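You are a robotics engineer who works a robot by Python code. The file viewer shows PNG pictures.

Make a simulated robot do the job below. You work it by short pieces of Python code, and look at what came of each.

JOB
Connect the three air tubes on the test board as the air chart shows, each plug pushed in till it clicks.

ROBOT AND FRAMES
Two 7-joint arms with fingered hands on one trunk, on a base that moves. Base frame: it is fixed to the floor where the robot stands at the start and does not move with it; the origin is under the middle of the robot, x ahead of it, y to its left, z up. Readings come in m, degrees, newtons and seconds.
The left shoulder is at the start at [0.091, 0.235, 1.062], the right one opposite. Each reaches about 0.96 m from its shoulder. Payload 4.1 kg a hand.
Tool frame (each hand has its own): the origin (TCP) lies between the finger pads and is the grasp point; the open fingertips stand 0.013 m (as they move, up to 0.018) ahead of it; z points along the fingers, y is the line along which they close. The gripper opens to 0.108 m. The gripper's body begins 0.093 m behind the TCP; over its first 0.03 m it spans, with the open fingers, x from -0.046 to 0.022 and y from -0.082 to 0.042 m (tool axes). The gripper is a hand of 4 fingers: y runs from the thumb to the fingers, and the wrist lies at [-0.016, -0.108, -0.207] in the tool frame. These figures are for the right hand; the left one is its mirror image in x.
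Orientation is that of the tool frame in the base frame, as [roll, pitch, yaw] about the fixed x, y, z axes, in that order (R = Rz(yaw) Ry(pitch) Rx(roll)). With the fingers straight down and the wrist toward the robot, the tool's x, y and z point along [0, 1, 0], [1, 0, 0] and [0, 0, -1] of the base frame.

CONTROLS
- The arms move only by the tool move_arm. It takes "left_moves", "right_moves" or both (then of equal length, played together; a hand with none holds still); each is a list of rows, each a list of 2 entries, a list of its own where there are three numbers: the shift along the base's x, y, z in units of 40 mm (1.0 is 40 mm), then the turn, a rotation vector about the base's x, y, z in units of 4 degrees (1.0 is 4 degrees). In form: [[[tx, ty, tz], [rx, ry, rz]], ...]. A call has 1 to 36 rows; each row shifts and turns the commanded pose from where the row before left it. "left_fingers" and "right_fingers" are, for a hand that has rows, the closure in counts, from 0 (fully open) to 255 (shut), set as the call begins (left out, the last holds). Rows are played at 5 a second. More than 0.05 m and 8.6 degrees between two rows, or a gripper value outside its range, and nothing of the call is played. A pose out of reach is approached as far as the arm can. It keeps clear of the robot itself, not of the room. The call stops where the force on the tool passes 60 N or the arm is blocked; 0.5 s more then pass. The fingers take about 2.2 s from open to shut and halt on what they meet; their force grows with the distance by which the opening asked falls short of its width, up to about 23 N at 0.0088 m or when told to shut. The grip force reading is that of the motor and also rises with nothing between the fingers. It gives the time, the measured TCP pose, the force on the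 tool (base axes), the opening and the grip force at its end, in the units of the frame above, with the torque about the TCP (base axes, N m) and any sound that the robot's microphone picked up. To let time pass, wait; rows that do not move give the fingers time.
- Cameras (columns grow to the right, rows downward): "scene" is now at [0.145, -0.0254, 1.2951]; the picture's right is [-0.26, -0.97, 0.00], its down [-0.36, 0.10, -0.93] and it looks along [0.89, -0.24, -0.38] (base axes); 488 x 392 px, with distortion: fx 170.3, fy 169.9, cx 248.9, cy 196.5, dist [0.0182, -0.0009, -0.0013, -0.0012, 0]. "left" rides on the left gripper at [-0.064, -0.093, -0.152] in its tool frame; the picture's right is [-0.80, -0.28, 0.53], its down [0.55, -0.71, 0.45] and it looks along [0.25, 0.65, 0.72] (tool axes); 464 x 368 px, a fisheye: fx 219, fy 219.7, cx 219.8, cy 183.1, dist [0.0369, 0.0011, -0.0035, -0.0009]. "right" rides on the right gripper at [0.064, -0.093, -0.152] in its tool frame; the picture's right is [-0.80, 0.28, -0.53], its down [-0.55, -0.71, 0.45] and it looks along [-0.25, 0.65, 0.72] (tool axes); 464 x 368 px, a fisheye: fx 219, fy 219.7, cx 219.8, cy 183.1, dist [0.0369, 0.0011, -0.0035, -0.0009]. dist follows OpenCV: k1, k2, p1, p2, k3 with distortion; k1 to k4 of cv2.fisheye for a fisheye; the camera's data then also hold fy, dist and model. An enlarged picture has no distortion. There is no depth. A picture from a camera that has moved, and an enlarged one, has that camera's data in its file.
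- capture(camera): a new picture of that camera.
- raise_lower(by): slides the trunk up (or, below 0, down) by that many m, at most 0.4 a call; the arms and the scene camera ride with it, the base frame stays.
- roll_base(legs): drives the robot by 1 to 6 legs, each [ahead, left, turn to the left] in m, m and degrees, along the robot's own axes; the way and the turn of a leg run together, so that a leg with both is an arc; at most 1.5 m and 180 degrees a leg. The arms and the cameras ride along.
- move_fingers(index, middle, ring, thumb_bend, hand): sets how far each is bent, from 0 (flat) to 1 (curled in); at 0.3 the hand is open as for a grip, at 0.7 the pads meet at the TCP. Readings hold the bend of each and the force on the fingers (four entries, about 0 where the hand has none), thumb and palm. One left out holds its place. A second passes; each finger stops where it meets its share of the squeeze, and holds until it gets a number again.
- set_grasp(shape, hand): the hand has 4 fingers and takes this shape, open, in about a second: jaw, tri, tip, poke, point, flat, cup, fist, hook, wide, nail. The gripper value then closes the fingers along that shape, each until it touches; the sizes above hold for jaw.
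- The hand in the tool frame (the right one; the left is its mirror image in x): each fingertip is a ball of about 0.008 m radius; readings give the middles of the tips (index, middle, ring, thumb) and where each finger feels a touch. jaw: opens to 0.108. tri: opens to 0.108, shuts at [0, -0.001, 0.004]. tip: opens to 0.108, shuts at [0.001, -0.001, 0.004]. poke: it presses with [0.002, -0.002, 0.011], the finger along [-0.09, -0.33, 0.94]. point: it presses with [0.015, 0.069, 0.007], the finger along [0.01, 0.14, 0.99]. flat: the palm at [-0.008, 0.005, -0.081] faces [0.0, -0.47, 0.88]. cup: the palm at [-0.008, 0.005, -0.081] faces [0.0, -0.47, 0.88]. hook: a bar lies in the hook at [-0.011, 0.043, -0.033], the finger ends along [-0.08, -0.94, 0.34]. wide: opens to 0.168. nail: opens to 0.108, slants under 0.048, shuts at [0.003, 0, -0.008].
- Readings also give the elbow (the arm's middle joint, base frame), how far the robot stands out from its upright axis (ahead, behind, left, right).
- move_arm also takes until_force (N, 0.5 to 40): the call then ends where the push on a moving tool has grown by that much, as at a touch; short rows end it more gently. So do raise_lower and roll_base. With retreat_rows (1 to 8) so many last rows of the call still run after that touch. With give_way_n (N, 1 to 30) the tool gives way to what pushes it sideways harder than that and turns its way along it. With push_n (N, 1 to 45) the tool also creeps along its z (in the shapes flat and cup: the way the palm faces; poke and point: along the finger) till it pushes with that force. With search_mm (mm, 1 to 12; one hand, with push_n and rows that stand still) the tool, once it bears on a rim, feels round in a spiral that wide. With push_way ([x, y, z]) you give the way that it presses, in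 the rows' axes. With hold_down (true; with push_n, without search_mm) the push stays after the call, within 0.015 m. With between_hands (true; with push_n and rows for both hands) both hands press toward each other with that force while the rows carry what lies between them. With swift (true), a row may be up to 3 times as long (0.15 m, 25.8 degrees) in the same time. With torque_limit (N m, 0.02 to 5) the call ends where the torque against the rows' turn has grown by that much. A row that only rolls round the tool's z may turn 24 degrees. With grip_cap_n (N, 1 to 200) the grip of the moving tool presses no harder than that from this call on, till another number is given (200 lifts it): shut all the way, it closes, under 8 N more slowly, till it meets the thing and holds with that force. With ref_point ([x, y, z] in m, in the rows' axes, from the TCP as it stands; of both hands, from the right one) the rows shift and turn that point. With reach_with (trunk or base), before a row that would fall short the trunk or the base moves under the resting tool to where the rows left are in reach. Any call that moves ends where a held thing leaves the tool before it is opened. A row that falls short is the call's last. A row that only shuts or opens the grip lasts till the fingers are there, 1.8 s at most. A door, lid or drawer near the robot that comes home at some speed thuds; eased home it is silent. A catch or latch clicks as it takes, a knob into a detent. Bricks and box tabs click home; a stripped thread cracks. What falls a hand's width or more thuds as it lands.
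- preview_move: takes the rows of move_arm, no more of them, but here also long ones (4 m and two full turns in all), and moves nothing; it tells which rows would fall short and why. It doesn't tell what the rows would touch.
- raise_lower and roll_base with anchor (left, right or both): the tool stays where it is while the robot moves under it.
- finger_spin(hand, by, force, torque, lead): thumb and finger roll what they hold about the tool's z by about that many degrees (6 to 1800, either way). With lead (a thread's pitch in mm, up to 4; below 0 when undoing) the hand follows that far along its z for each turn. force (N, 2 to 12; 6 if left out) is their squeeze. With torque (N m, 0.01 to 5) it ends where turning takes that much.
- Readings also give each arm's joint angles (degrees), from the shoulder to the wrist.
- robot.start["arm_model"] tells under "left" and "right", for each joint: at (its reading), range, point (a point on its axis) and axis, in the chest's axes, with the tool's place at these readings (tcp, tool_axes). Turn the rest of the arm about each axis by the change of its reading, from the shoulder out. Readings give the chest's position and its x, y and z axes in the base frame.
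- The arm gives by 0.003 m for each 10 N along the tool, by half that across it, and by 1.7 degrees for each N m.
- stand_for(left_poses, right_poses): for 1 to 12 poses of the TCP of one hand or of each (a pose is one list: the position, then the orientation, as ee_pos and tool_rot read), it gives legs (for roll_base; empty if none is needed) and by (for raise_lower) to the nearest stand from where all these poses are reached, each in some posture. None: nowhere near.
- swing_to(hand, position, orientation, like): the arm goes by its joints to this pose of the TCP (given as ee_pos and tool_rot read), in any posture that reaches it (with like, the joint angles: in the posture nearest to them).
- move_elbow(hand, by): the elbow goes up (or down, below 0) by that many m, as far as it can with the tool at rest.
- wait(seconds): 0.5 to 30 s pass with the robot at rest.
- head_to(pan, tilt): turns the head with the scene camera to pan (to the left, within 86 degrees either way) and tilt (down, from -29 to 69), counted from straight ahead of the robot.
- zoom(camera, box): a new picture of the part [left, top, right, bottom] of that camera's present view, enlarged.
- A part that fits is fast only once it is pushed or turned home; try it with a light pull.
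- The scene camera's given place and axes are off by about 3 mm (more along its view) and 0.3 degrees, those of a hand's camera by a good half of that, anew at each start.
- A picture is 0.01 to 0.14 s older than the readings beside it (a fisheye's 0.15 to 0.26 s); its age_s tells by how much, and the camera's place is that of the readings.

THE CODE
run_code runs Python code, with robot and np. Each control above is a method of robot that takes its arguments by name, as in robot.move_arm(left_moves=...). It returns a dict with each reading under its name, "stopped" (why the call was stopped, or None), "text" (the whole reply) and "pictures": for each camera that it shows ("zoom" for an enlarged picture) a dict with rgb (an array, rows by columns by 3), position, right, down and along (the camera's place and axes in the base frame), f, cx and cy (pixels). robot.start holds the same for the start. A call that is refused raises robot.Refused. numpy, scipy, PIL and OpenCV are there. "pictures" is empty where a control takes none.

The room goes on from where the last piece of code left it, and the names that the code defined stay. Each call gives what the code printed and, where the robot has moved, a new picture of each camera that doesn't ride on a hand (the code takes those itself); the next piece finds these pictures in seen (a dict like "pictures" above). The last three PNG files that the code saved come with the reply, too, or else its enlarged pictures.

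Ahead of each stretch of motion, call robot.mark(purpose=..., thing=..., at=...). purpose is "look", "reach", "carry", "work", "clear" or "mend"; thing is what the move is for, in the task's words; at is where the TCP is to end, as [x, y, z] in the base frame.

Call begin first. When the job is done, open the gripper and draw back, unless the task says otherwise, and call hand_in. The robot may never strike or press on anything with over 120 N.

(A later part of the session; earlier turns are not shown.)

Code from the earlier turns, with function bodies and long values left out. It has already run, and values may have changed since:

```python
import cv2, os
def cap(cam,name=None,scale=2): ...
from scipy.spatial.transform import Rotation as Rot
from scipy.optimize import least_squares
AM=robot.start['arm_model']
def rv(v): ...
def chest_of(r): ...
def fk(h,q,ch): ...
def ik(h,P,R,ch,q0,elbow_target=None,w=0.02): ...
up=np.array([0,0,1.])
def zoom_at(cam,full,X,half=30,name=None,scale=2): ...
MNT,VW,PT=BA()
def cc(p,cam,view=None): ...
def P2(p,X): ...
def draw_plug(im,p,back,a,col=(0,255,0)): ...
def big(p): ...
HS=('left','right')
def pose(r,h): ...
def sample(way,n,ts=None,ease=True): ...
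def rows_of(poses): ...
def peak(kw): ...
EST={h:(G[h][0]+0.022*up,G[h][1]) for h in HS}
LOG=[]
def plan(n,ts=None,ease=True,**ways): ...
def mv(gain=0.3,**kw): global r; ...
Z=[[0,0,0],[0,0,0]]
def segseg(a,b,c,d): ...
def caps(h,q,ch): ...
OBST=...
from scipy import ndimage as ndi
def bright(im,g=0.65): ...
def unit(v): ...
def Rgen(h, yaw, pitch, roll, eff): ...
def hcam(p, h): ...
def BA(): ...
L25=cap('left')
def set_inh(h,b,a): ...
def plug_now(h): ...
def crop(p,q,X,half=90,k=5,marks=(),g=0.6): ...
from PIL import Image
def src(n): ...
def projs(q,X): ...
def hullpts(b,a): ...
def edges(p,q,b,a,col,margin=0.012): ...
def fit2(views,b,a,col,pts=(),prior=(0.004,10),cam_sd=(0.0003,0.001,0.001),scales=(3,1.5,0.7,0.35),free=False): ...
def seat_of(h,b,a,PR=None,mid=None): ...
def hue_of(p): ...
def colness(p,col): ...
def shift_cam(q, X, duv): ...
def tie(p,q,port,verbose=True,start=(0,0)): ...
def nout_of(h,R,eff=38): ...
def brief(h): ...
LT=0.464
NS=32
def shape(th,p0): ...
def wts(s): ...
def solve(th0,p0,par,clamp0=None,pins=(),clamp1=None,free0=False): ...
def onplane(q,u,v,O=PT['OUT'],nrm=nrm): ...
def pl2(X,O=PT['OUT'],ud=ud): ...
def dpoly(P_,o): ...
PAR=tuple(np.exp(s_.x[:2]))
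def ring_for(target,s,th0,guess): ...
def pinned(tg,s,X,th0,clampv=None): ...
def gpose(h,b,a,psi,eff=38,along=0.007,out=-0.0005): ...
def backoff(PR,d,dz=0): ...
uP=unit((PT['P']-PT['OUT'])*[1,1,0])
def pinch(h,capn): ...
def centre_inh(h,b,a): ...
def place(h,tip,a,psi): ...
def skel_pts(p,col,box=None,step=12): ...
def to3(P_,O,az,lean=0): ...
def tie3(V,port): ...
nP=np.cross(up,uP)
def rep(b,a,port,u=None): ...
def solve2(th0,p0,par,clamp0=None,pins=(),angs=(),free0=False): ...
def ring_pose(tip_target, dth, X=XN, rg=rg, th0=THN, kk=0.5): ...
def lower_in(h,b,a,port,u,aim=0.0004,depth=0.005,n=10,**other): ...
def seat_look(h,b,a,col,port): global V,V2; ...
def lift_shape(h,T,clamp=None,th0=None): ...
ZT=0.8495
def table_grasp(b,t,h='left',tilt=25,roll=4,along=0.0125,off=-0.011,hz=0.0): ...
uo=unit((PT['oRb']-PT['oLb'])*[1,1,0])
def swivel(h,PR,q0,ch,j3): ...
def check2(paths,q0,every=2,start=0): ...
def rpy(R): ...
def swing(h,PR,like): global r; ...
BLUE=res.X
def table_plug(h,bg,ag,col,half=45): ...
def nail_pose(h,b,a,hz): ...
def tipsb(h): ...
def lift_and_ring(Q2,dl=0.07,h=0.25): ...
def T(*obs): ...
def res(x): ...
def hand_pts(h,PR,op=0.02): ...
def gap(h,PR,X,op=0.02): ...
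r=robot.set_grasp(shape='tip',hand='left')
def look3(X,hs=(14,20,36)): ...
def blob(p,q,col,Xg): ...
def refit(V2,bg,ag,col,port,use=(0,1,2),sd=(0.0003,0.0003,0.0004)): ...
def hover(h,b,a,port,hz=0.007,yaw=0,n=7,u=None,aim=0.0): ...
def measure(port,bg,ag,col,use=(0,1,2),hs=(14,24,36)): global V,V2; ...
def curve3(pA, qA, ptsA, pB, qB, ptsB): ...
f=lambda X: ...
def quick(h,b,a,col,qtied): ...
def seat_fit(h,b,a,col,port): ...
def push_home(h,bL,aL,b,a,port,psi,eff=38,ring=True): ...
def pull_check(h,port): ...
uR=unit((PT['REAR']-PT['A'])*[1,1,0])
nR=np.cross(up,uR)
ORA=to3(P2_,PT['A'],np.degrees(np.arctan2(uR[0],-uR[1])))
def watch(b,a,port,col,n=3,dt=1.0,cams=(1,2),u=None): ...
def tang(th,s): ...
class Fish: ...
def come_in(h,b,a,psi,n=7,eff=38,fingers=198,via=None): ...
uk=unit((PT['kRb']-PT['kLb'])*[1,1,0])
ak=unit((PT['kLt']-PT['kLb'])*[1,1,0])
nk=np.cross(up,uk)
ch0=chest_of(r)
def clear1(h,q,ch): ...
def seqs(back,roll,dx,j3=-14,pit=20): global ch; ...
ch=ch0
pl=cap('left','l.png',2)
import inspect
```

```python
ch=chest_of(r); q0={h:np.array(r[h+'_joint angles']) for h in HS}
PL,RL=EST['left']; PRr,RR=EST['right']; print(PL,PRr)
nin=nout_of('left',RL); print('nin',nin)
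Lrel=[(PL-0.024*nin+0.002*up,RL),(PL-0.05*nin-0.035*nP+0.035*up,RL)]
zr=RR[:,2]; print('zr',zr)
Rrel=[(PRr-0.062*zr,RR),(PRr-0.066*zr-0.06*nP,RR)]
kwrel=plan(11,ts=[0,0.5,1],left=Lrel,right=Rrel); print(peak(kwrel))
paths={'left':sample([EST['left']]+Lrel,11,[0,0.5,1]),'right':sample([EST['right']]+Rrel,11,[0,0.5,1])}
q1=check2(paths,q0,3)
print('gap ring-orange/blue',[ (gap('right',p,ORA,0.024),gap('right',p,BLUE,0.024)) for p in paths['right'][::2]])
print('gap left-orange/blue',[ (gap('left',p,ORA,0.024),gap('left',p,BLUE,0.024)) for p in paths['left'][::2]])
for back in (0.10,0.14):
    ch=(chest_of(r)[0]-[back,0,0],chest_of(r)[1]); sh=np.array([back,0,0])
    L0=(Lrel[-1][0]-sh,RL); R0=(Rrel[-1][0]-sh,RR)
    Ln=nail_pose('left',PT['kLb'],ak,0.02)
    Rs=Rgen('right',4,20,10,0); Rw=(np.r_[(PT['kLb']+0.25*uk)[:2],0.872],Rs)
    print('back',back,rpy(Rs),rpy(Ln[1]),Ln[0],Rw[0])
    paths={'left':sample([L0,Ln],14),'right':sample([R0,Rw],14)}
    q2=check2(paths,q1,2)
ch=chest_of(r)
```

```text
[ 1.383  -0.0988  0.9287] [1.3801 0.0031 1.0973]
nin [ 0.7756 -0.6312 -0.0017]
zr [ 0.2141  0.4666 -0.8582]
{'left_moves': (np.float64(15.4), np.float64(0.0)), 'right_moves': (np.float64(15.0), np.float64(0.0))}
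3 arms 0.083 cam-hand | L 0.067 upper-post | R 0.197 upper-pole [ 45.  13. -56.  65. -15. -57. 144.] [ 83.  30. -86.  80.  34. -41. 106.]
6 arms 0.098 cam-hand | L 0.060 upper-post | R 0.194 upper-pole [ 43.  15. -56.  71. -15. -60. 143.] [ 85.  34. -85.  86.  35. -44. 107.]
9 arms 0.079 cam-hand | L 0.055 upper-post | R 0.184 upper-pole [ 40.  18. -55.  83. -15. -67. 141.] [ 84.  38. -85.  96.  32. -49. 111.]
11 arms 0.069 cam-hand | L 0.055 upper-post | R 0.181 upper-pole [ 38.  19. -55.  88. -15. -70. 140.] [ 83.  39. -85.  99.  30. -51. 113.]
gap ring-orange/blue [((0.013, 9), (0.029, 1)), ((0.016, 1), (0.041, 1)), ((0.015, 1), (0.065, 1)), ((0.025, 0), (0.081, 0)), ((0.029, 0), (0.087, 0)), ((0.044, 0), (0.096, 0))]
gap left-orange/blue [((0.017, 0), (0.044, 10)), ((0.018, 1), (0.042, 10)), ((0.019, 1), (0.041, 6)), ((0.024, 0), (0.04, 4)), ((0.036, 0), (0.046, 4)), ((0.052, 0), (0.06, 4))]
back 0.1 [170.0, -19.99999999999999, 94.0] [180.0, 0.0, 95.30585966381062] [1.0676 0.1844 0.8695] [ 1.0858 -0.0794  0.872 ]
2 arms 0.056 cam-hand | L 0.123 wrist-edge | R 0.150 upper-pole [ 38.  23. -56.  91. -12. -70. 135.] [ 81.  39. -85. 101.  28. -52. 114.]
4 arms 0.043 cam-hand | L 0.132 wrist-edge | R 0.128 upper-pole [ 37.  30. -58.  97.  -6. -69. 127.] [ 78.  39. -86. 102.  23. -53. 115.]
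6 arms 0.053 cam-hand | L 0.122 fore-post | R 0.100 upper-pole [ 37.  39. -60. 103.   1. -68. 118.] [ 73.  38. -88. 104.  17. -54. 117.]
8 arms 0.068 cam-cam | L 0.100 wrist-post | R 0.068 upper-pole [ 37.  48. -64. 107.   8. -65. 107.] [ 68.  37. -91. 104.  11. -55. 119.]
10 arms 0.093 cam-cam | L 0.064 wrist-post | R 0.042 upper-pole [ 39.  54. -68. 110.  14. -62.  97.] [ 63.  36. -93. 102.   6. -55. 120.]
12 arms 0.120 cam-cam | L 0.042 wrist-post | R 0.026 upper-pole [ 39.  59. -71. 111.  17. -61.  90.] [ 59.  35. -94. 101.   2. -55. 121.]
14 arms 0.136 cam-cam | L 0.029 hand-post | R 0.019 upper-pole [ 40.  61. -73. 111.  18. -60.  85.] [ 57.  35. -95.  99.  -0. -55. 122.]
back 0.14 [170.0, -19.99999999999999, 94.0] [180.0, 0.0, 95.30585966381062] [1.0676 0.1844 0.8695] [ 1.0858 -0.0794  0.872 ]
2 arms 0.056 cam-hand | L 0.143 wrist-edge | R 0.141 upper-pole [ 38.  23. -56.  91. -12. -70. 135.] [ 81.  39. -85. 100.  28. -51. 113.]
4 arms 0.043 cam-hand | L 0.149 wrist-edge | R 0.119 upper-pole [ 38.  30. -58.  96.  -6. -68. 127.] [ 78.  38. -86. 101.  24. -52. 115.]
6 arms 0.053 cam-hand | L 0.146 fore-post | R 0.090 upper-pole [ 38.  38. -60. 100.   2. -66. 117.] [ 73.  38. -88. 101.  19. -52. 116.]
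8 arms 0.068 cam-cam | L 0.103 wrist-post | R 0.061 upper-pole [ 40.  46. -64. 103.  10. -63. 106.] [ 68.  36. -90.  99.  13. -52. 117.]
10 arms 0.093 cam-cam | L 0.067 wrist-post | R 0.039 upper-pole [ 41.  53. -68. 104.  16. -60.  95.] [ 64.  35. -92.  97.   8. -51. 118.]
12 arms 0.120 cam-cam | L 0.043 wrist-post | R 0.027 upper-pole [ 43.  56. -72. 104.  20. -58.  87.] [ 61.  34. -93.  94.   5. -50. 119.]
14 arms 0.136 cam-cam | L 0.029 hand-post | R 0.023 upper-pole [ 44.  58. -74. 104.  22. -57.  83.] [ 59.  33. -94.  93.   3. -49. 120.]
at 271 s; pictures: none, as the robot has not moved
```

```python
for i in (48,49,50,51,55,63,64,65,66): print(i,np.round(LOG[i]['left_joint angles']),np.round(LOG[i]['right_joint angles']),LOG[i]['chest position'])
def lift_poses(P0,R0,u_,n_,dl=0.07,h=0.25,roll=33,dn=0.004):
    hs=np.cumsum([0,4,9,22,38,45,46,46,40])/250
    return [(P0+h*f*up+(dl*u_+dn*n_)*f**2,rv(u_*np.radians(roll*f**1.3))@R0) for f in hs]
for back in (0.10,0.15):
  for j3 in (-15,-45,-70):
    ch=(chest_of(r)[0]-[back,0,0],chest_of(r)[1])
    Lg=nail_pose('left',PT['kLb'],ak,0.0)
    ql=swivel('left',Lg,np.array([11,18,-15,105,4,-77,27.]),ch,j3)
    Rs=Rgen('right',4,15,10,0); Rw=(np.r_[(PT['kLb']+0.25*uk)[:2],0.872],Rs)
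    qr=swivel('right',Rw,np.array([59,33,-97,99,0,-55,124.]),ch,-100)
    print('== back',back,'j3',j3,ql.round(),clear1('left',ql,ch),qr.round(),clear1('right',qr,ch))
    check2({'left':lift_poses(*Lg,uk,nk)},{'left':ql,'right':qr},4)
ch=chest_of(r); print(AM['left']['range'])
```

```text
48 [ 33.  20. -38.  80. -14. -54. 125.] [ 90.  12. -89.  66.  38. -45. 109.] [0.5661, -0.0992, 1.3024]
49 [ 25.  26. -36.  98. -12. -62. 122.] [ 92.  28. -86.  94.  36. -58. 115.] [0.5643, -0.0993, 1.3028]
50 [ 25.  16. -28.  96. -14. -87.  33.] [ 92.  28. -86.  94.  36. -58. 115.] [0.5643, -0.0995, 1.3029]
51 [ 25.  16. -28.  96. -14. -87.  33.] [ 62.  37. -94.  94.  -1. -46. 124.] [0.5634, -0.1014, 1.3027]
55 [ 21.  14. -17.  97.  -0. -80.  34.] [ 59.  35. -93.  89.  -4. -43. 125.] [0.5639, -0.1007, 1.3034]
63 [ 24.  13. -25. 119. -24. -78.  43.] [ 59.  35. -93.  89.  -4. -43. 125.] [0.5631, -0.1011, 1.3039]
64 [ 19.  15. -26. 118. -27. -70.  46.] [ 71.  38. -94. 101.  11. -54. 116.] [0.5652, -0.103, 1.303]
65 [ 19.  15. -26. 118. -28. -70.  46.] [ 93.  40. -92. 108.  38. -66. 103.] [0.564, -0.0999, 1.3051]
66 [ 22.  13. -24.  92. -27. -60. 106.] [ 97.  26. -92.  87.  46. -77. 110.] [0.5645, -0.0994, 1.3054]
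== back 0.1 j3 -15 [ 11.  18. -15. 105.   4. -77.  27.] (np.float64(0.024579185980163672), 'wrist', 'post') [  62.   33. -100.  100.    3.  -59.  122.] (np.float64(0.04702224990201481), 'upper', 'pole')
4 arms 0.106 wrist-cam | L 0.035 hand-post | R 0.047 upper-pole [ 12.  18. -14. 115.   2. -81.  28.] [  62.   33. -100.  100.    3.  -59.  122.]
8 arms 0.107 cam-wrist | L 0.101 hand-post | R 0.047 upper-pole [ 17.  14. -20. 130. -17. -80.  31.] [  62.   33. -100.  100.    3.  -59.  122.]
== back 0.1 j3 -45 [ 21.  46. -45. 107.  15. -68.  61.] (np.float64(0.02676170114124866), 'wrist', 'post') [  62.   33. -100.  100.    3.  -59.  122.] (np.float64(0.04702224990201481), 'upper', 'pole')
4 arms 0.121 cam-cam | L 0.035 hand-post | R 0.047 upper-pole [ 21.  49. -42. 117.  12. -73.  64.] [  62.   33. -100.  100.    3.  -59.  122.]
8 arms 0.107 cam-wrist | L 0.101 hand-post | R 0.047 upper-pole [ 27.  44. -42. 132. -11. -83.  67.] [  62.   33. -100.  100.    3.  -59.  122.]
== back 0.1 j3 -70 [ 36.  58. -70. 108.  16. -59.  83.] (np.float64(0.02865500850319422), 'hand', 'post') [  62.   33. -100.  100.    3.  -59.  122.] (np.float64(0.04702224990201481), 'upper', 'pole')
4 arms 0.121 cam-cam | L 0.035 hand-post | R 0.047 upper-pole [ 37.  62. -67. 118.  13. -65.  86.] [  62.   33. -100.  100.    3.  -59.  122.]
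8 arms 0.107 cam-wrist | L 0.101 hand-post | R 0.047 upper-pole [ 42.  60. -64. 133.  -8. -83.  90.] [  62.   33. -100.  100.    3.  -59.  122.]
== back 0.15 j3 -15 [ 18.  18. -15.  96.   6. -74.  27.] (np.float64(0.024593398939305535), 'wrist', 'post') [  65.   31. -100.   91.    7.  -51.  121.] (np.float64(0.05283314062505459), 'upper', 'pole')
4 arms 0.106 wrist-cam | L 0.035 hand-post | R 0.053 upper-pole [ 18.  18. -14. 106.   4. -78.  28.] [  65.   31. -100.   91.    7.  -51.  121.]
8 arms 0.109 cam-wrist | L 0.101 hand-post | R 0.053 upper-pole [ 22.  14. -18. 122. -14. -76.  32.] [  65.   31. -100.   91.    7.  -51.  121.]
== back 0.15 j3 -45 [ 27.  43. -45.  99.  18. -65.  58.] (np.float64(0.026221845994837453), 'wrist', 'post') [  65.   31. -100.   91.    7.  -51.  121.] (np.float64(0.05283314062505459), 'upper', 'pole')
4 arms 0.121 cam-cam | L 0.035 hand-post | R 0.053 upper-pole [ 27.  46. -42. 108.  14. -70.  61.] [  65.   31. -100.   91.    7.  -51.  121.]
8 arms 0.109 cam-wrist | L 0.101 hand-post | R 0.053 upper-pole [ 31.  42. -41. 123.  -8. -78.  66.] [  65.   31. -100.   91.    7.  -51.  121.]
== back 0.15 j3 -70 [ 40.  54. -70. 100.  21. -56.  79.] (np.float64(0.028655604781796424), 'hand', 'post') [  65.   31. -100.   91.    7.  -51.  121.] (np.float64(0.05283314062505459), 'upper', 'pole')
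4 arms 0.121 cam-cam | L 0.035 hand-post | R 0.053 upper-pole [ 41.  59. -67. 110.  17. -62.  82.] [  65.   31. -100.   91.    7.  -51.  121.]
8 arms 0.109 cam-wrist | L 0.101 hand-post | R 0.053 upper-pole [ 45.  57. -62. 125.  -5. -77.  89.] [  65.   31. -100.   91.    7.  -51.  121.]
[[-66.0, 170.0], [-23.0, 147.0], [-147.0, 147.0], [2.0, 144.0], [-164.0, 164.0], [-115.0, 115.0], [-172.0, 172.0]]
at 271 s; pictures: none, as the robot has not moved
```

```python
Rrel=[(PRr-0.066*zr,RR),(PRr-0.070*zr-0.05*nP,RR)]
Lrel=[(PL-0.024*nin+0.002*up,RL),(PL-0.05*nin-0.03*nP+0.03*up,RL)]
kw={k:[Z]*2+v for k,v in plan(9,ts=[0,0.55,1],left=Lrel,right=Rrel).items()}; print(peak(kw))
robot.mark(purpose='clear',thing='orange tube',at=Lrel[-1][0].tolist())
mv(**kw,left_fingers=185,right_fingers=168); brief('left'); brief('right')
pl=cap('left','l.png',2); pr=cap('right','r.png',2)
```

```text
{'left_moves': (np.float64(18.3), np.float64(0.0)), 'right_moves': (np.float64(18.4), np.float64(0.0))}
left meas-cmd mm [-2.   0.8  2.1] deg [ 0.05 -0.04 -0.02]
right meas-cmd mm [-1.   0.6  0.7] deg [-0.02 -0.01 -0.12]
  t 274.2 left pos [1.3124, -0.0694, 0.9609] F [0.0, 0.6, -0.4] w 0.0309 grip 0.1 touch None | None []
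  t 274.2 right pos [1.3143, -0.0339, 1.158] F [-0.3, -0.1, 0.9] w 0.0339 grip 0.2 touch None | None []
at 274 s; pictures: scene, l.png, r.png
```

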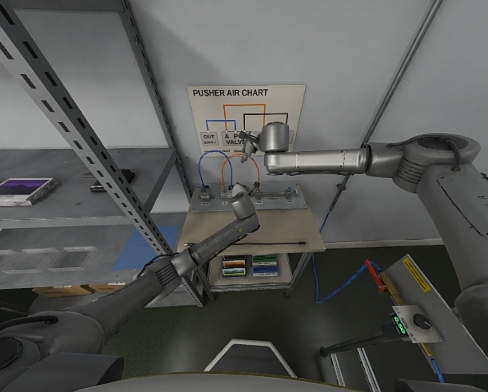

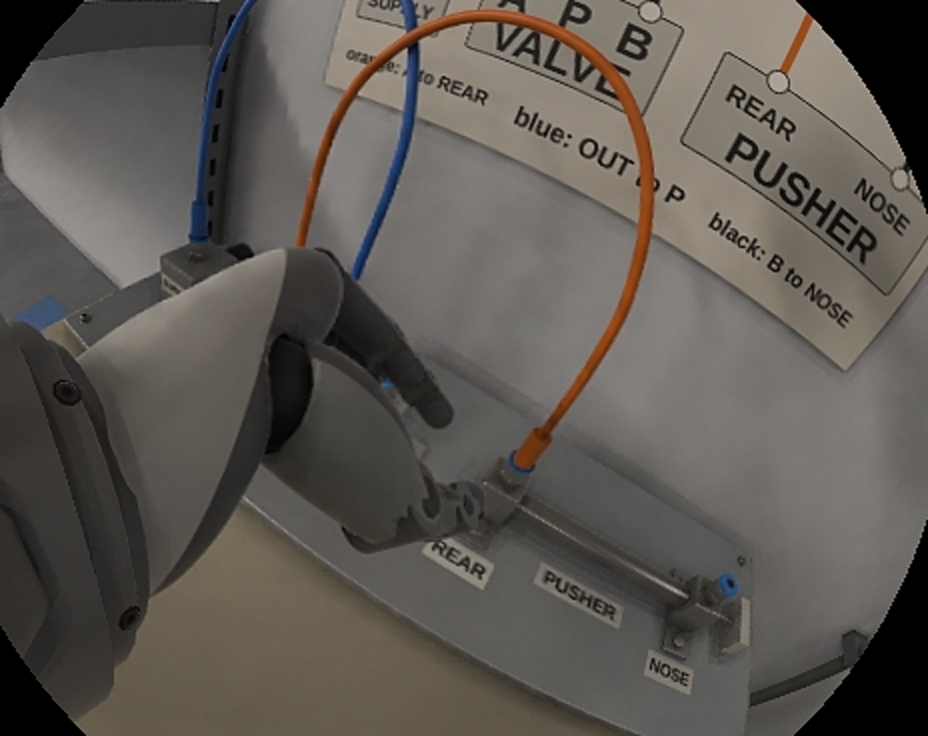

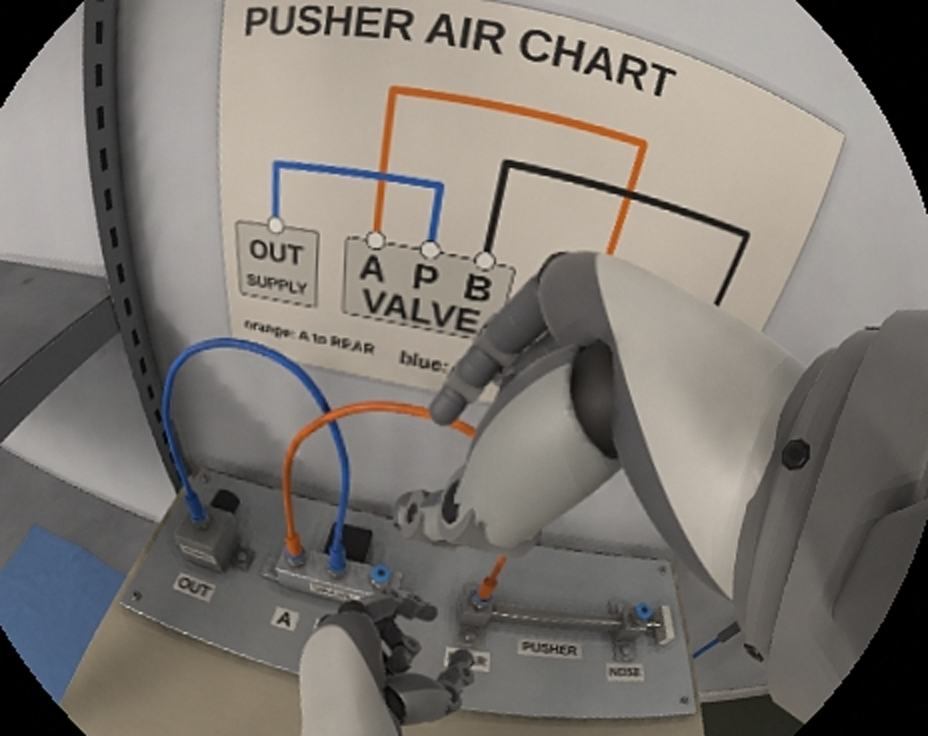

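```python
S4=cap('scene')
outs=[]
for cam,full,X,hf in (('left',hcam(pl,'left'),PT['REAR']+0.01*up,22),('left',hcam(pl,'left'),PT['OUT']+0.01*up,22),('right',hcam(pr,'right'),PT['A']+0.01*up,16),('right',hcam(pr,'right'),PT['P']+0.01*up,16)):
    p=zoom_at(cam,full,X,hf); outs.append(cv2.resize(bright(p['rgb']),(400,400)))
Image.fromarray(np.hstack(outs)).save('a.png')
print(ORA.shape)
# orange arch: fit lean against the left picture and the right picture
pls=skel_pts(pl,'o',step=10); prs=skel_pts(pr,'o',box=(270,385,520,600),step=10)
th,P_=solve(np.linspace(np.pi/2,-np.pi/2,NS+2),np.array([0,-0.015]),PAR,clamp0=np.pi/2,clamp1=-np.pi/2,pins=[(LT+0.04,np.array([np.linalg.norm((PT['REAR']-PT['A'])[:2]),-0.0167]))])
az=np.degrees(np.arctan2(*(lambda d:(d[0],-d[1]))(PT['REAR']-PT['A'])))
ql_,qr_=hcam(pl,'left'),hcam(pr,'right')
def dense(X): return np.vstack([X[:-1]+(X[1:]-X[:-1])*t for t in np.arange(0,1,0.1)])
def res(x):
    X=to3(P_,PT['A'],az); hh=np.clip((X[:,2]-0.94)/0.19,0,None)**1.5; X=X+np.outer(hh,x[0]*nP+x[1]*uP+x[2]*up); res.X=X; Xd=dense(X)
    return np.concatenate([np.linalg.norm(projs(q,Xd)[None]-pp[:,None],axis=2).min(1) for q,pp in ((ql_,pls),(qr_,prs))])
s_=least_squares(res,np.zeros(3),x_scale=1e-3,loss='cauchy',f_scale=2,diff_step=None); print(s_.x*1000,np.median(s_.fun)); res(s_.x); ORA=res.X; print(ORA[::3].round(3))
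```

```text
(35, 3)
[ 32.0503  -3.7742 -23.7086] 6.686708952859176
[[ 1.367  0.079  0.899]
 [ 1.368  0.08   0.967]
 [ 1.374  0.081  1.006]
 [ 1.382  0.075  1.044]
 [ 1.392  0.056  1.075]
 [ 1.401  0.022  1.095]
 [ 1.406 -0.021  1.098]
 [ 1.406 -0.06   1.083]
 [ 1.4   -0.088  1.054]
 [ 1.394 -0.1    1.018]
 [ 1.388 -0.103  0.979]
 [ 1.384 -0.102  0.938]]
at 274 s; pictures: a.png
```

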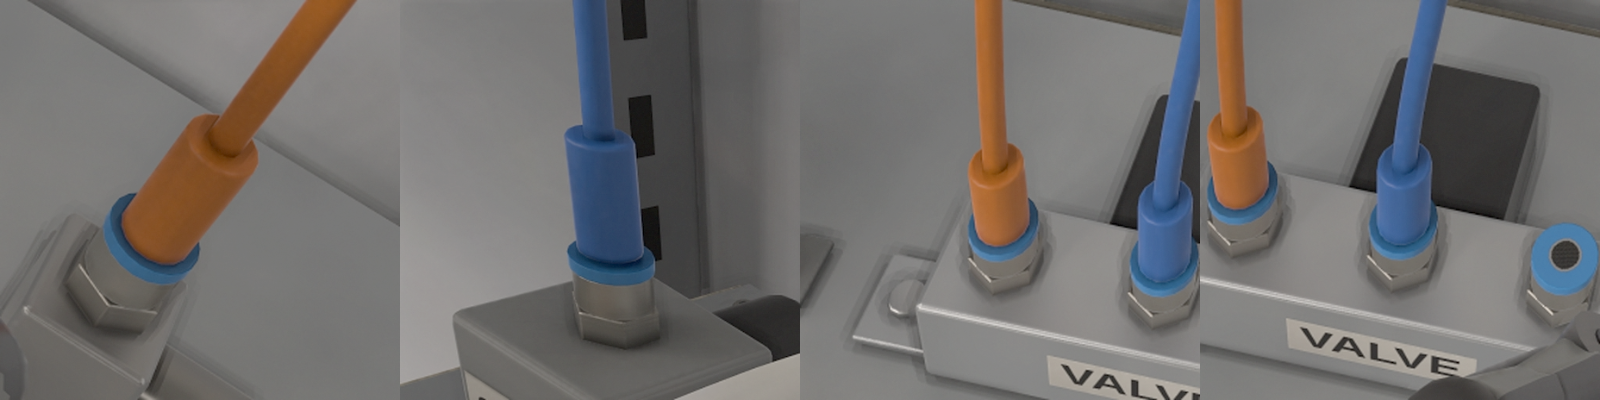

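```python
Sz=zoom_at('scene',S4,np.array([1.38,0,1.02]),36); qs_=cc(Sz,'scene')
pss=skel_pts(Sz,'o',step=14)
def arch(x):
    X=to3(P_,PT['A'],az); t=np.linspace(0,1,len(X)-2); t=np.r_[0,t,1]
    Bs=np.array([np.sin(np.pi*t)**2,np.sin(np.pi*t)*np.sin(2*np.pi*t),np.sin(np.pi*t)*np.sin(3*np.pi*t)]).T
    return X+Bs@x.reshape(3,3)
views=((ql_,pls),(qr_,prs),(qs_,pss))
def res(x):
    Xd=dense(arch(x))
    return np.r_[np.concatenate([np.linalg.norm(projs(q,Xd)[None]-pp[:,None],axis=2).min(1)*np.linalg.norm(q['position']-[1.38,0,1.05])/(2*q['f'])*1000 for q,pp in views]),x*30]
x=np.zeros(9)
for fs in (8,3,1): x=least_squares(res,x,x_scale=1e-3,loss='cauchy',f_scale=fs,jac=lambda x:np.array([(res(x+3e-4*e)-res(x-3e-4*e))/6e-4 for e in np.eye(9)]).T).x
print((x*1000).round(1),np.median(res(x)[:-9])); ORA=arch(x); print(ORA[::3].round(3), [round(float((p-PT['A'])@nP)*1000) for p in ORA[::3]])
outs=[]
for p,(q,pp) in zip((pl,pr,Sz),views):
    im=big(p).copy()
    for u_ in pp: cv2.circle(im,tuple(np.int32(u_)),3,(255,255,0),-1)
    cv2.polylines(im,[np.int32(projs(q,ORA))],False,(0,255,0),1); outs.append(cv2.resize(im,(620,500)))
Image.fromarray(np.hstack(outs)).save('a.png')
```

```text
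[ 48.3   7.7 -20.7 -11.6  -7.    3.9  17.3   6.1   1. ] 0.8631807689798228
[[ 1.367  0.079  0.899]
 [ 1.369  0.08   0.968]
 [ 1.381  0.081  1.009]
 [ 1.392  0.074  1.048]
 [ 1.397  0.051  1.079]
 [ 1.401  0.015  1.098]
 [ 1.411 -0.024  1.098]
 [ 1.423 -0.057  1.081]
 [ 1.427 -0.079  1.052]
 [ 1.415 -0.093  1.017]
 [ 1.394 -0.101  0.979]
 [ 1.384 -0.102  0.938]] [0, 3, 14, 25, 27, 28, 34, 43, 45, 31, 10, 0]
at 274 s; pictures: a.png
```

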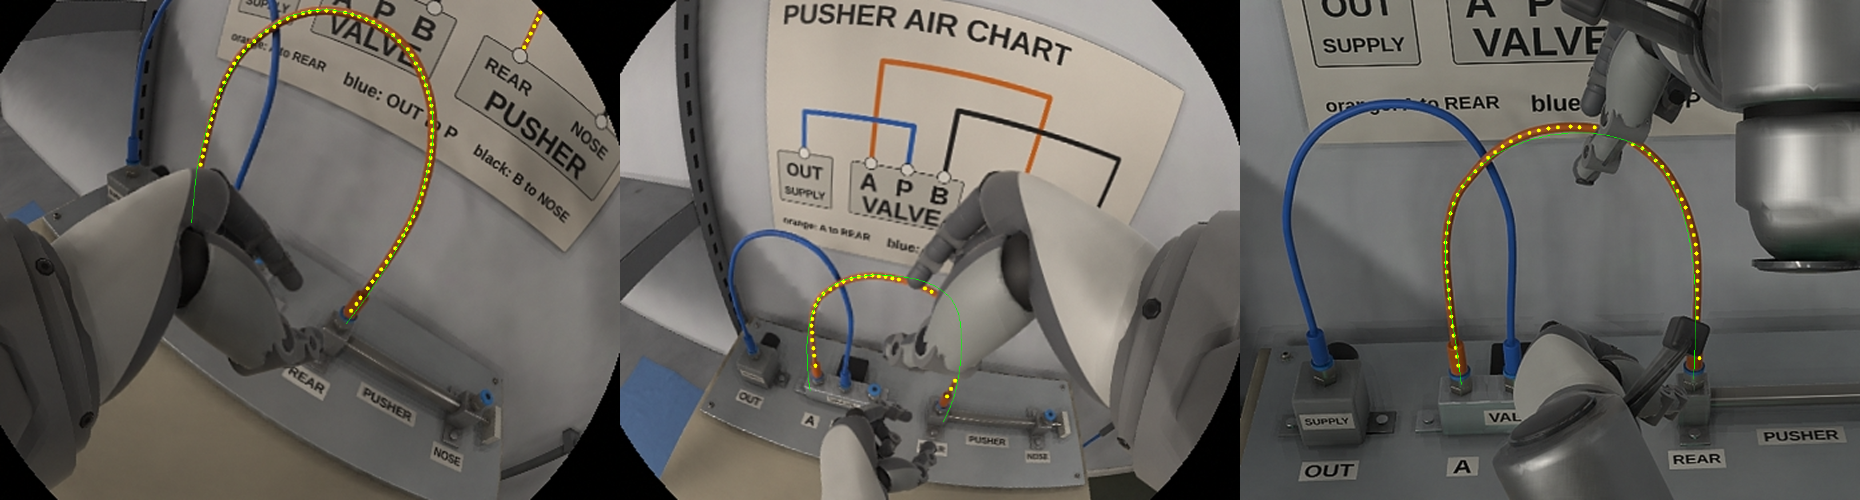

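```python
def undist(p,q,pp):
    # 2x fisheye pixels -> 2x pinhole pixels of the same camera
    K=np.array([[q['f'],0,q['cx']],[0,q.get('fy',q['f']),q['cy']],[0,0,1.]]); u=((pp-0.5)/2).reshape(-1,1,2)
    xy=cv2.fisheye.undistortPoints(u,K,np.array(q['dist'],float))[:,0]
    return (xy*q['f']+[q['cx'],q['cy']])*2+.5
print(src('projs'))
pls2=pls[pls[:,0]<700]
views=((ql_,undist(pl,ql_,pls2)),(qr_,undist(pr,qr_,prs)),(qs_,pss))
x=np.zeros(9)
for fs in (8,3,1): x=least_squares(res,x,x_scale=1e-3,loss='cauchy',f_scale=fs,jac=lambda x:np.array([(res(x+3e-4*e)-res(x-3e-4*e))/6e-4 for e in np.eye(9)]).T).x
print((x*1000).round(1),np.median(res(x)[:-9])); ORA=arch(x); print(ORA[::3].round(3), [round(float((p-PT['A'])@nP)*1000) for p in ORA[::3]])
```

```text
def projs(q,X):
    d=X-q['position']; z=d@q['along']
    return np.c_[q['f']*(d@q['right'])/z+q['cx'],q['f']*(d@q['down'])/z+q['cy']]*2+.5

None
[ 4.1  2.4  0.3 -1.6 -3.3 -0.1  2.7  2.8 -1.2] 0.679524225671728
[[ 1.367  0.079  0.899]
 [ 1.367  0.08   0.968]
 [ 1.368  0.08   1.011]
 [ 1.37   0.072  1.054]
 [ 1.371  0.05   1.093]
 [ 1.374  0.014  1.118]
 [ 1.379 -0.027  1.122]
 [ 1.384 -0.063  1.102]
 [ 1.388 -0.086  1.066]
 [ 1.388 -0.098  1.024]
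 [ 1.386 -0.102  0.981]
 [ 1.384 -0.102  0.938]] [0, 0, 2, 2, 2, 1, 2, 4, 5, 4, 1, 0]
at 274 s; pictures: none, as the robot has not moved
```

```python
robot.mark(purpose='reach',thing='black tube',at=(EST['left'][0]-[0.12,0,0]).tolist())
r=robot.roll_base(legs=[[-0.12,0,0]]); LOG.append(r); print(r['robot x, y, heading'],r['stopped'])
r=robot.set_grasp(shape='nail',hand='left'); LOG.append(r)
for h in HS: EST[h]=pose(r,h); brief(h); print(r[h+'_joint angles'])
ch=chest_of(r); print(ch)
S4=cap('scene','s.png',2)
```

```text
[0.4419, -0.1022, 0.3] None
  t 277.0 left pos [1.1927, -0.0693, 0.9602] F [0.3, -0.9, -0.2] w 0.0997 grip 0.1 touch None | None []
[33.0, 12.7, -45.1, 86.3, -20.8, -66.7, 129.8]
  t 277.0 right pos [1.1957, -0.0323, 1.1583] F [0.4, -0.6, -0.1] w 0.0339 grip 0.0 touch None | None []
[83.6, 38.7, -84.0, 98.6, 31.5, -50.9, 111.5]
(array([ 0.4444, -0.1004,  1.3078]), array([[ 1.    , -0.0033,  0.0046],
       [ 0.0033,  1.    , -0.0001],
       [-0.0046,  0.0001,  1.    ]]))
at 277 s; pictures: scene, s.png
```

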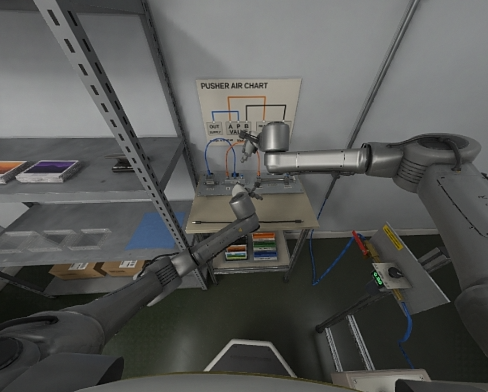

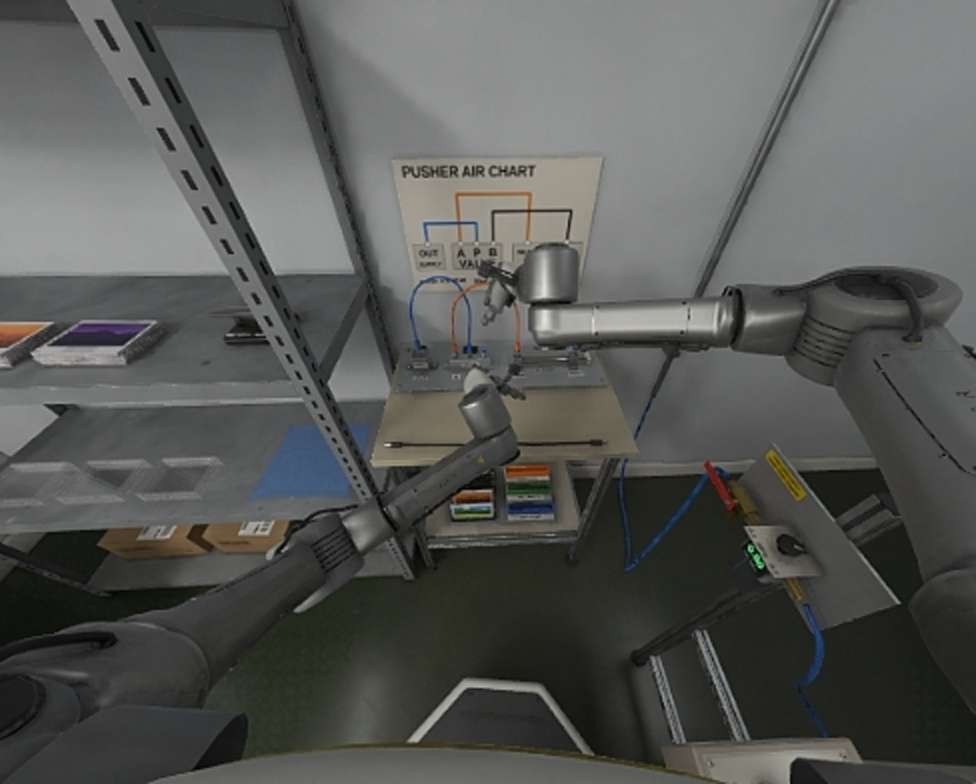

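```python
outs=[]
for X,hf,b_,a_ in ((PT['kLb']+0.02*ak,14,PT['kLb'],ak),(PT['kRb']+0.02*uk,14,PT['kRb'],unit(PT['kRt']-PT['kRb'])),(PT['OUT'],14,PT['OUT']+0.025*up,-up)):
    p=zoom_at('scene',S4,X,hf); q=cc(p,'scene'); im=bright(big(p)); draw_plug(im,q,b_,a_); outs.append(cv2.resize(im,(610,490)))
Image.fromarray(np.hstack(outs)).save('a.png')
q0={h:np.array(r[h+'_joint angles']) for h in HS}
Ln=nail_pose('left',PT['kLb'],ak,0.022)
Rs=Rgen('right',4,17,10,0); Rw=(np.r_[(PT['kLb']+0.25*uk)[:2],0.895],Rs)
def mid(A,B,f,dz=0): 
    return (A[0]+(B[0]-A[0])*f+dz*up, rv(Rot.from_matrix(B[1]@A[1].T).as_rotvec()*f)@A[1])
wl=[mid(EST['left'],Ln,0.62,0.028),Ln]; wr=[mid(EST['right'],Rw,0.5,0.02),Rw]
paths={'left':sample([EST['left']]+wl,16,[0,0.55,1]),'right':sample([EST['right']]+wr,16,[0,0.55,1])}
kw=plan(16,ts=[0,0.55,1],left=wl,right=wr); print(peak(kw))
q2=check2(paths,q0,2)
print(robot.preview_move(**kw)['text'])
```

```text
{'left_moves': (np.float64(26.7), np.float64(6.3)), 'right_moves': (np.float64(27.9), np.float64(1.0))}
2 arms 0.073 cam-hand | L 0.136 wrist-edge | R 0.156 upper-pole [ 33.  16. -46.  89. -16. -67. 124.] [ 83.  39. -84.  98.  31. -51. 111.]
4 arms 0.067 cam-hand | L 0.152 wrist-edge | R 0.146 upper-pole [ 32.  23. -47.  96.  -9. -69. 115.] [ 81.  39. -85. 100.  29. -52. 112.]
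6 arms 0.071 cam-hand | L 0.144 wrist-post | R 0.131 upper-pole [ 32.  31. -48. 102.   0. -70. 105.] [ 79.  39. -86. 102.  26. -53. 113.]
8 arms 0.088 cam-cam | L 0.103 wrist-post | R 0.109 upper-pole [ 32.  40. -50. 107.   9. -70.  95.] [ 76.  39. -88. 103.  22. -55. 115.]
10 arms 0.093 cam-cam | L 0.070 wrist-post | R 0.084 upper-pole [ 33.  46. -52. 109.  15. -69.  86.] [ 72.  38. -90. 104.  17. -56. 116.]
12 arms 0.107 cam-cam | L 0.048 wrist-post | R 0.059 upper-pole [ 33.  51. -55. 109.  18. -67.  79.] [ 67.  37. -93. 103.  12. -56. 117.]
14 arms 0.121 cam-cam | L 0.035 wrist-post | R 0.042 upper-pole [ 32.  53. -57. 108.  20. -65.  75.] [ 64.  35. -94. 101.   8. -56. 118.]
16 arms 0.129 cam-cam | L 0.029 hand-post | R 0.035 upper-pole [ 32.  54. -58. 107.  20. -64.  72.] [ 62.  35. -95. 100.   6. -56. 119.]
every row is in reach
left fingertips at the last pose, as now bent (base frame): [[1.13, 0.191, 0.869], [1.063, 0.194, 0.923], [1.058, 0.211, 0.932], [1.007, 0.187, 0.87]]
right fingertips at the last pose, as now bent (base frame): [[1.112, -0.078, 0.895], [1.074, -0.104, 0.939], [1.071, -0.124, 0.942], [1.059, -0.081, 0.887]]
at 277 s; pictures: scene, a.png
```

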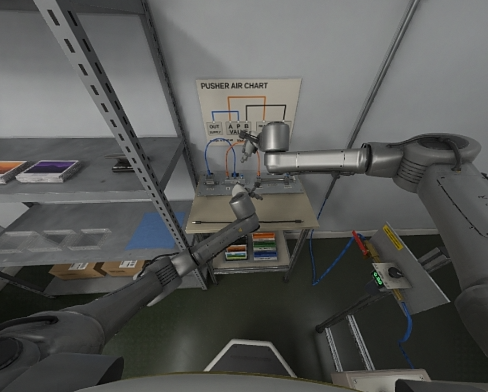

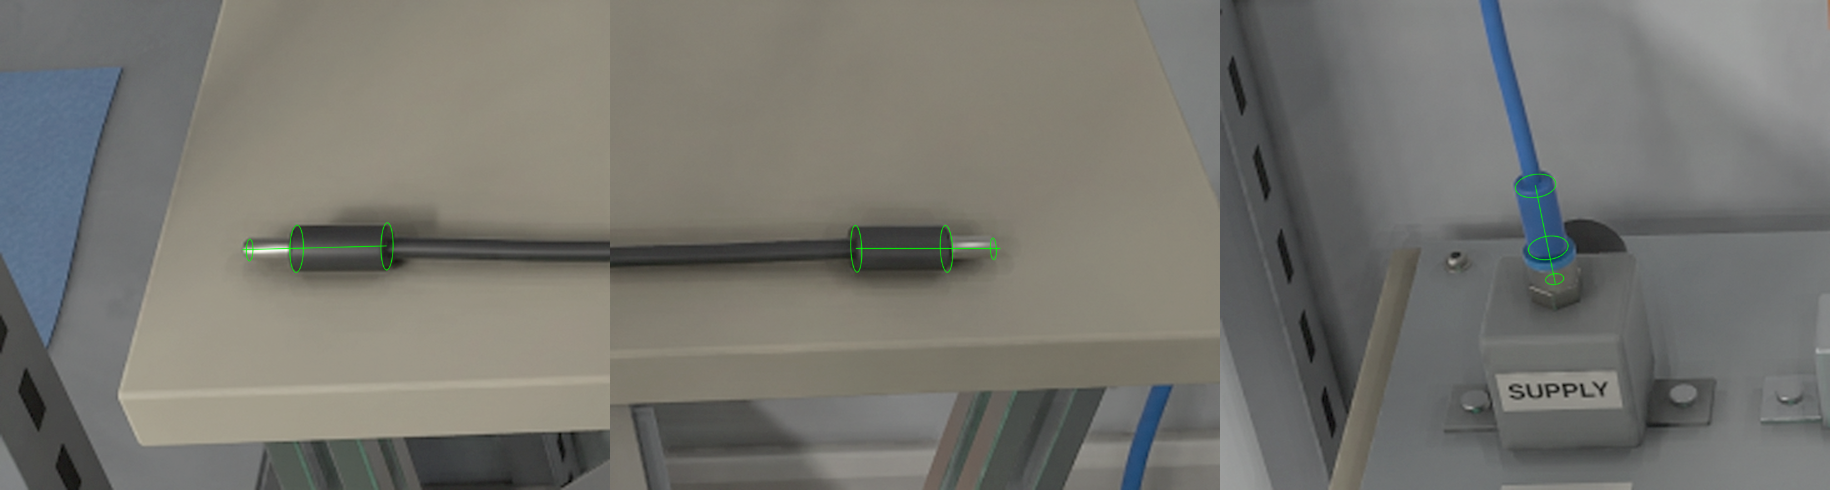

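```python
pts=[]
for y in (0.13,0.09,0.05,-0.13,-0.17,-0.21,-0.25):
    X=PT['kLb']+uk*((PT['kLb'][1]-y)/0.9975); p=zoom_at('scene',S4,X,12); q=cc(p,'scene'); im=big(p).astype(float).sum(2)
    ds=np.arange(-0.03,0.022,0.0005); Xs=np.array([np.r_[(X+d*nk)[:2],0.8528] for d in ds]); uv=projs(q,Xs); v=ndi.map_coordinates(im,[uv[:,1],uv[:,0]],order=1)
    k=v<(v.min()+np.median(v))/2; print(y,'off mm',round(ds[k].mean()*1000,1),'width',k.sum()*0.5,round(v.min()),round(np.median(v)))
```

```text
0.13 off mm -0.5 width 9.5 64 285
0.09 off mm -0.7 width 9.0 63 298
0.05 off mm -3.8 width 9.5 55 290
-0.13 off mm -1.7 width 10.0 31 238
-0.17 off mm -2.5 width 9.5 45 224
-0.21 off mm -1.2 width 9.0 38 229
-0.25 off mm -0.5 width 9.5 49 235
at 277 s; pictures: 552_zoom.png, 553_zoom.png, 554_zoom.png
```

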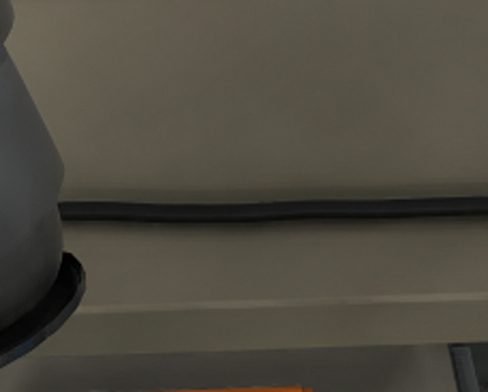

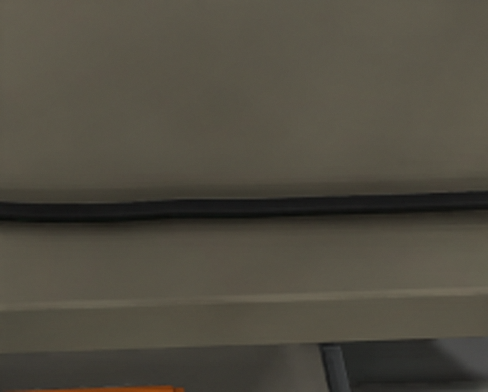

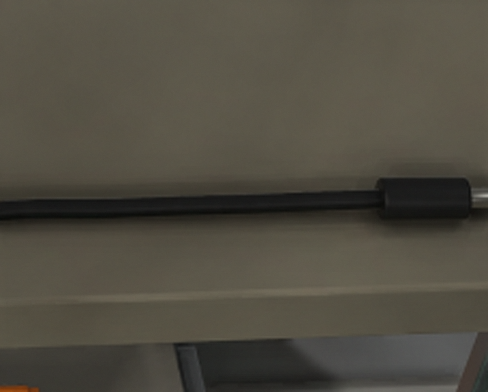

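```python
Rw=(np.r_[(PT['kLb']+0.25*uk-0.002*nk)[:2],0.875],Rs)
wr=[mid(EST['right'],Rw,0.5,0.02),Rw]
kw=plan(16,ts=[0,0.55,1],left=wl,right=wr); print(peak(kw))
robot.mark(purpose='reach',thing='black tube, left plug and middle',at=Ln[0].tolist())
mv(**kw,left_fingers=200,right_fingers=196)
for h in HS: brief(h); tipsb(h); print(r[h+'_joint angles'])
ch=chest_of(r); print(clear1('left',np.array(r['left_joint angles']),ch),clear1('right',np.array(r['right_joint angles']),ch))
pl=cap('left','l.png',2); pr=cap('right','r.png',2); S4=cap('scene','s.png',2)
```

```text
{'left_moves': (np.float64(26.7), np.float64(6.3)), 'right_moves': (np.float64(29.6), np.float64(1.0))}
left meas-cmd mm [-0.3  1.9  1.4] deg [-0.09 -0.11 -0.01]
right meas-cmd mm [-1.   0.1 -2.4] deg [ 0.11 -0.09  0.07]
  t 281.4 left pos [1.0673, 0.1863, 0.8729] F [0.1, 0.8, -0.6] w 0.0227 grip 0.2 touch None | None []
   tips [[1.0865, 0.1858, 0.8807], [1.047, 0.1849, 0.8819]] touch [None, None] [0.0, 0.0, 0.0, 0.1, 0.0, 0.1]
[31.6, 54.3, -57.1, 108.3, 20.0, -64.2, 71.8]
  t 281.4 right pos [1.0828, -0.0795, 0.8726] F [0.1, 0.1, -0.4] w 0.0242 grip 0.2 touch None | None []
   tips [[1.1021, -0.0769, 0.8729], [1.0632, -0.0801, 0.866]] touch [None, None] [0.0, 0.1, 0.0, 0.0, 0.0, 0.0]
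[59.8, 34.0, -95.4, 98.3, 3.2, -55.5, 119.3]
(np.float64(0.024612808091607808), 'hand', 'post') (np.float64(0.02747402293366713), 'upper', 'pole')
at 281 s; pictures: scene, l.png, r.png, s.png
```

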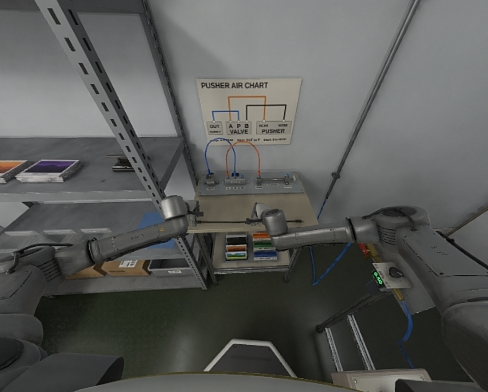

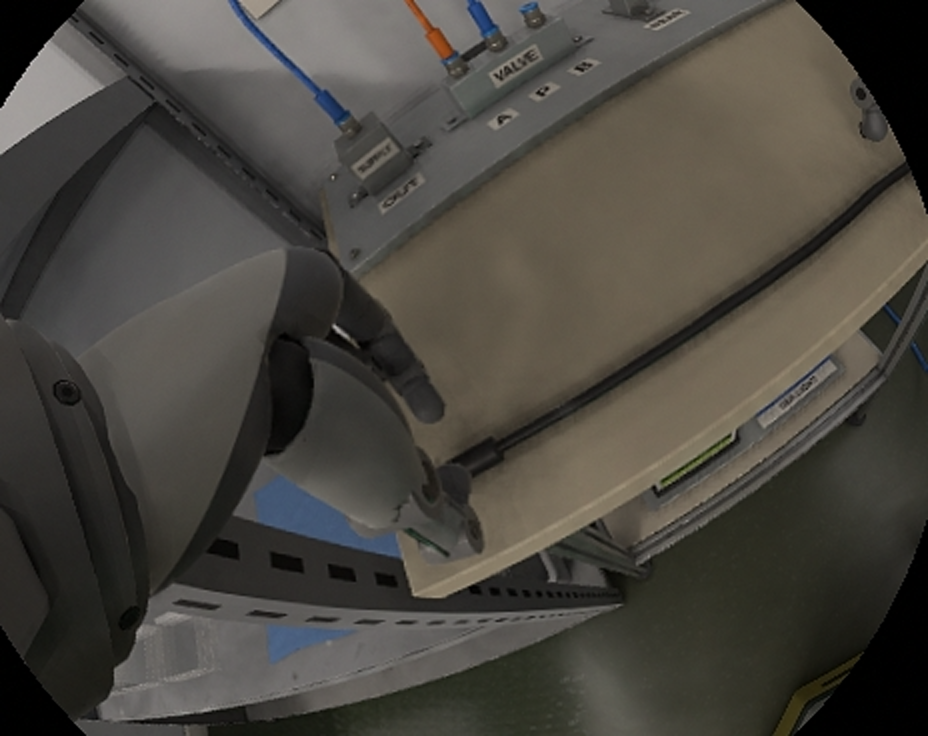

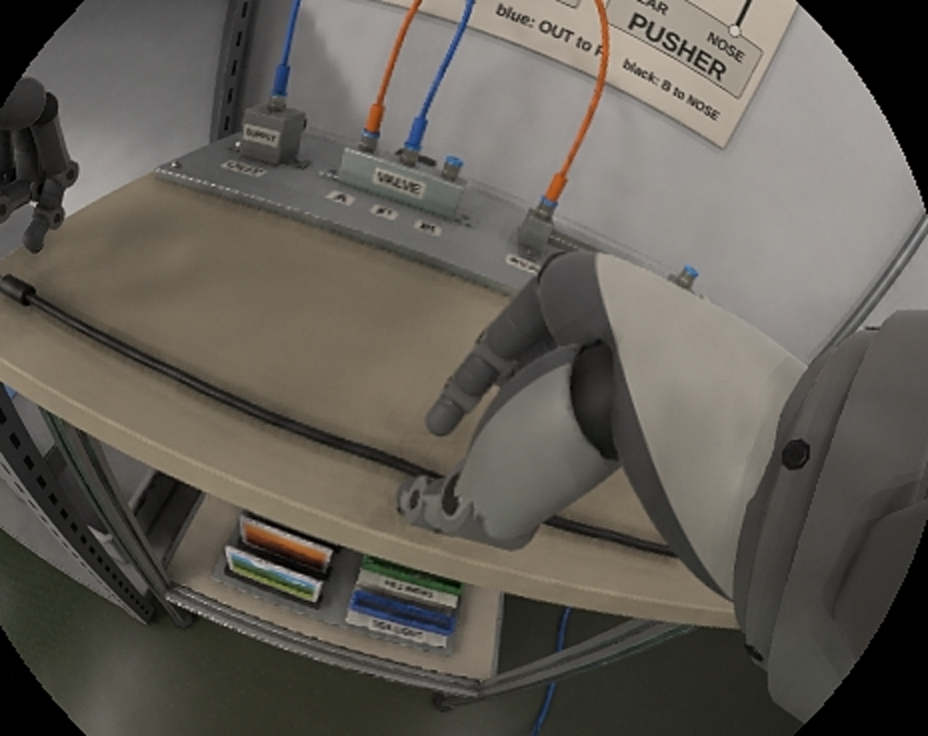

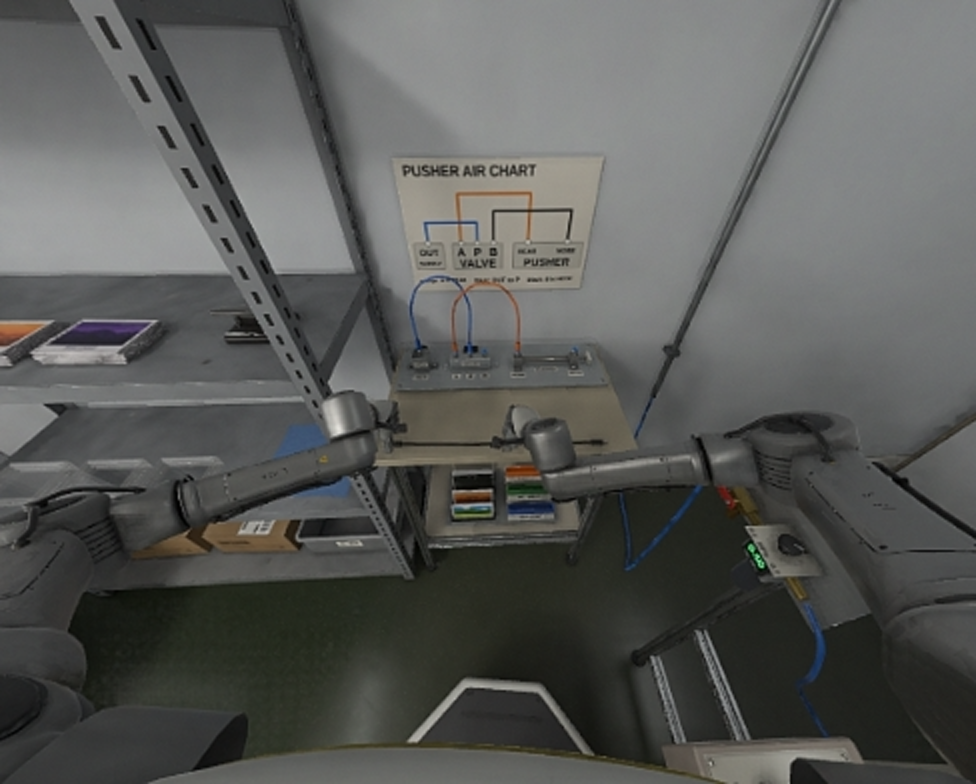

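```python
p=zoom_at('left',hcam(L25,'left'),PT['kLb']+0.010*ak,40); q=hcam(p,'left')
im=bright(big(p)); draw_plug(im,q,PT['kLb'],ak); Image.fromarray(im).save('a.png')
pS=zoom_at('scene',S4,PT['kLb']+0.015*ak,14); qS=cc(pS,'scene'); im=bright(big(pS)); draw_plug(im,qS,PT['kLb'],ak)
for t in (r['left_fingertips'][0],r['left_fingertips'][3]): cv2.drawMarker(im,tuple(np.int32(P2(qS,EST['left'][0]+EST['left'][1]@np.array(t)))),(255,0,0),cv2.MARKER_CROSS,14,1)
Image.fromarray(im).save('b.png')
print(EST['left'][0],pose(r,'left')[0])
```

```text
[1.0675 0.1849 0.8719] [1.0673 0.1863 0.8729]
at 281 s; pictures: a.png, b.png
```

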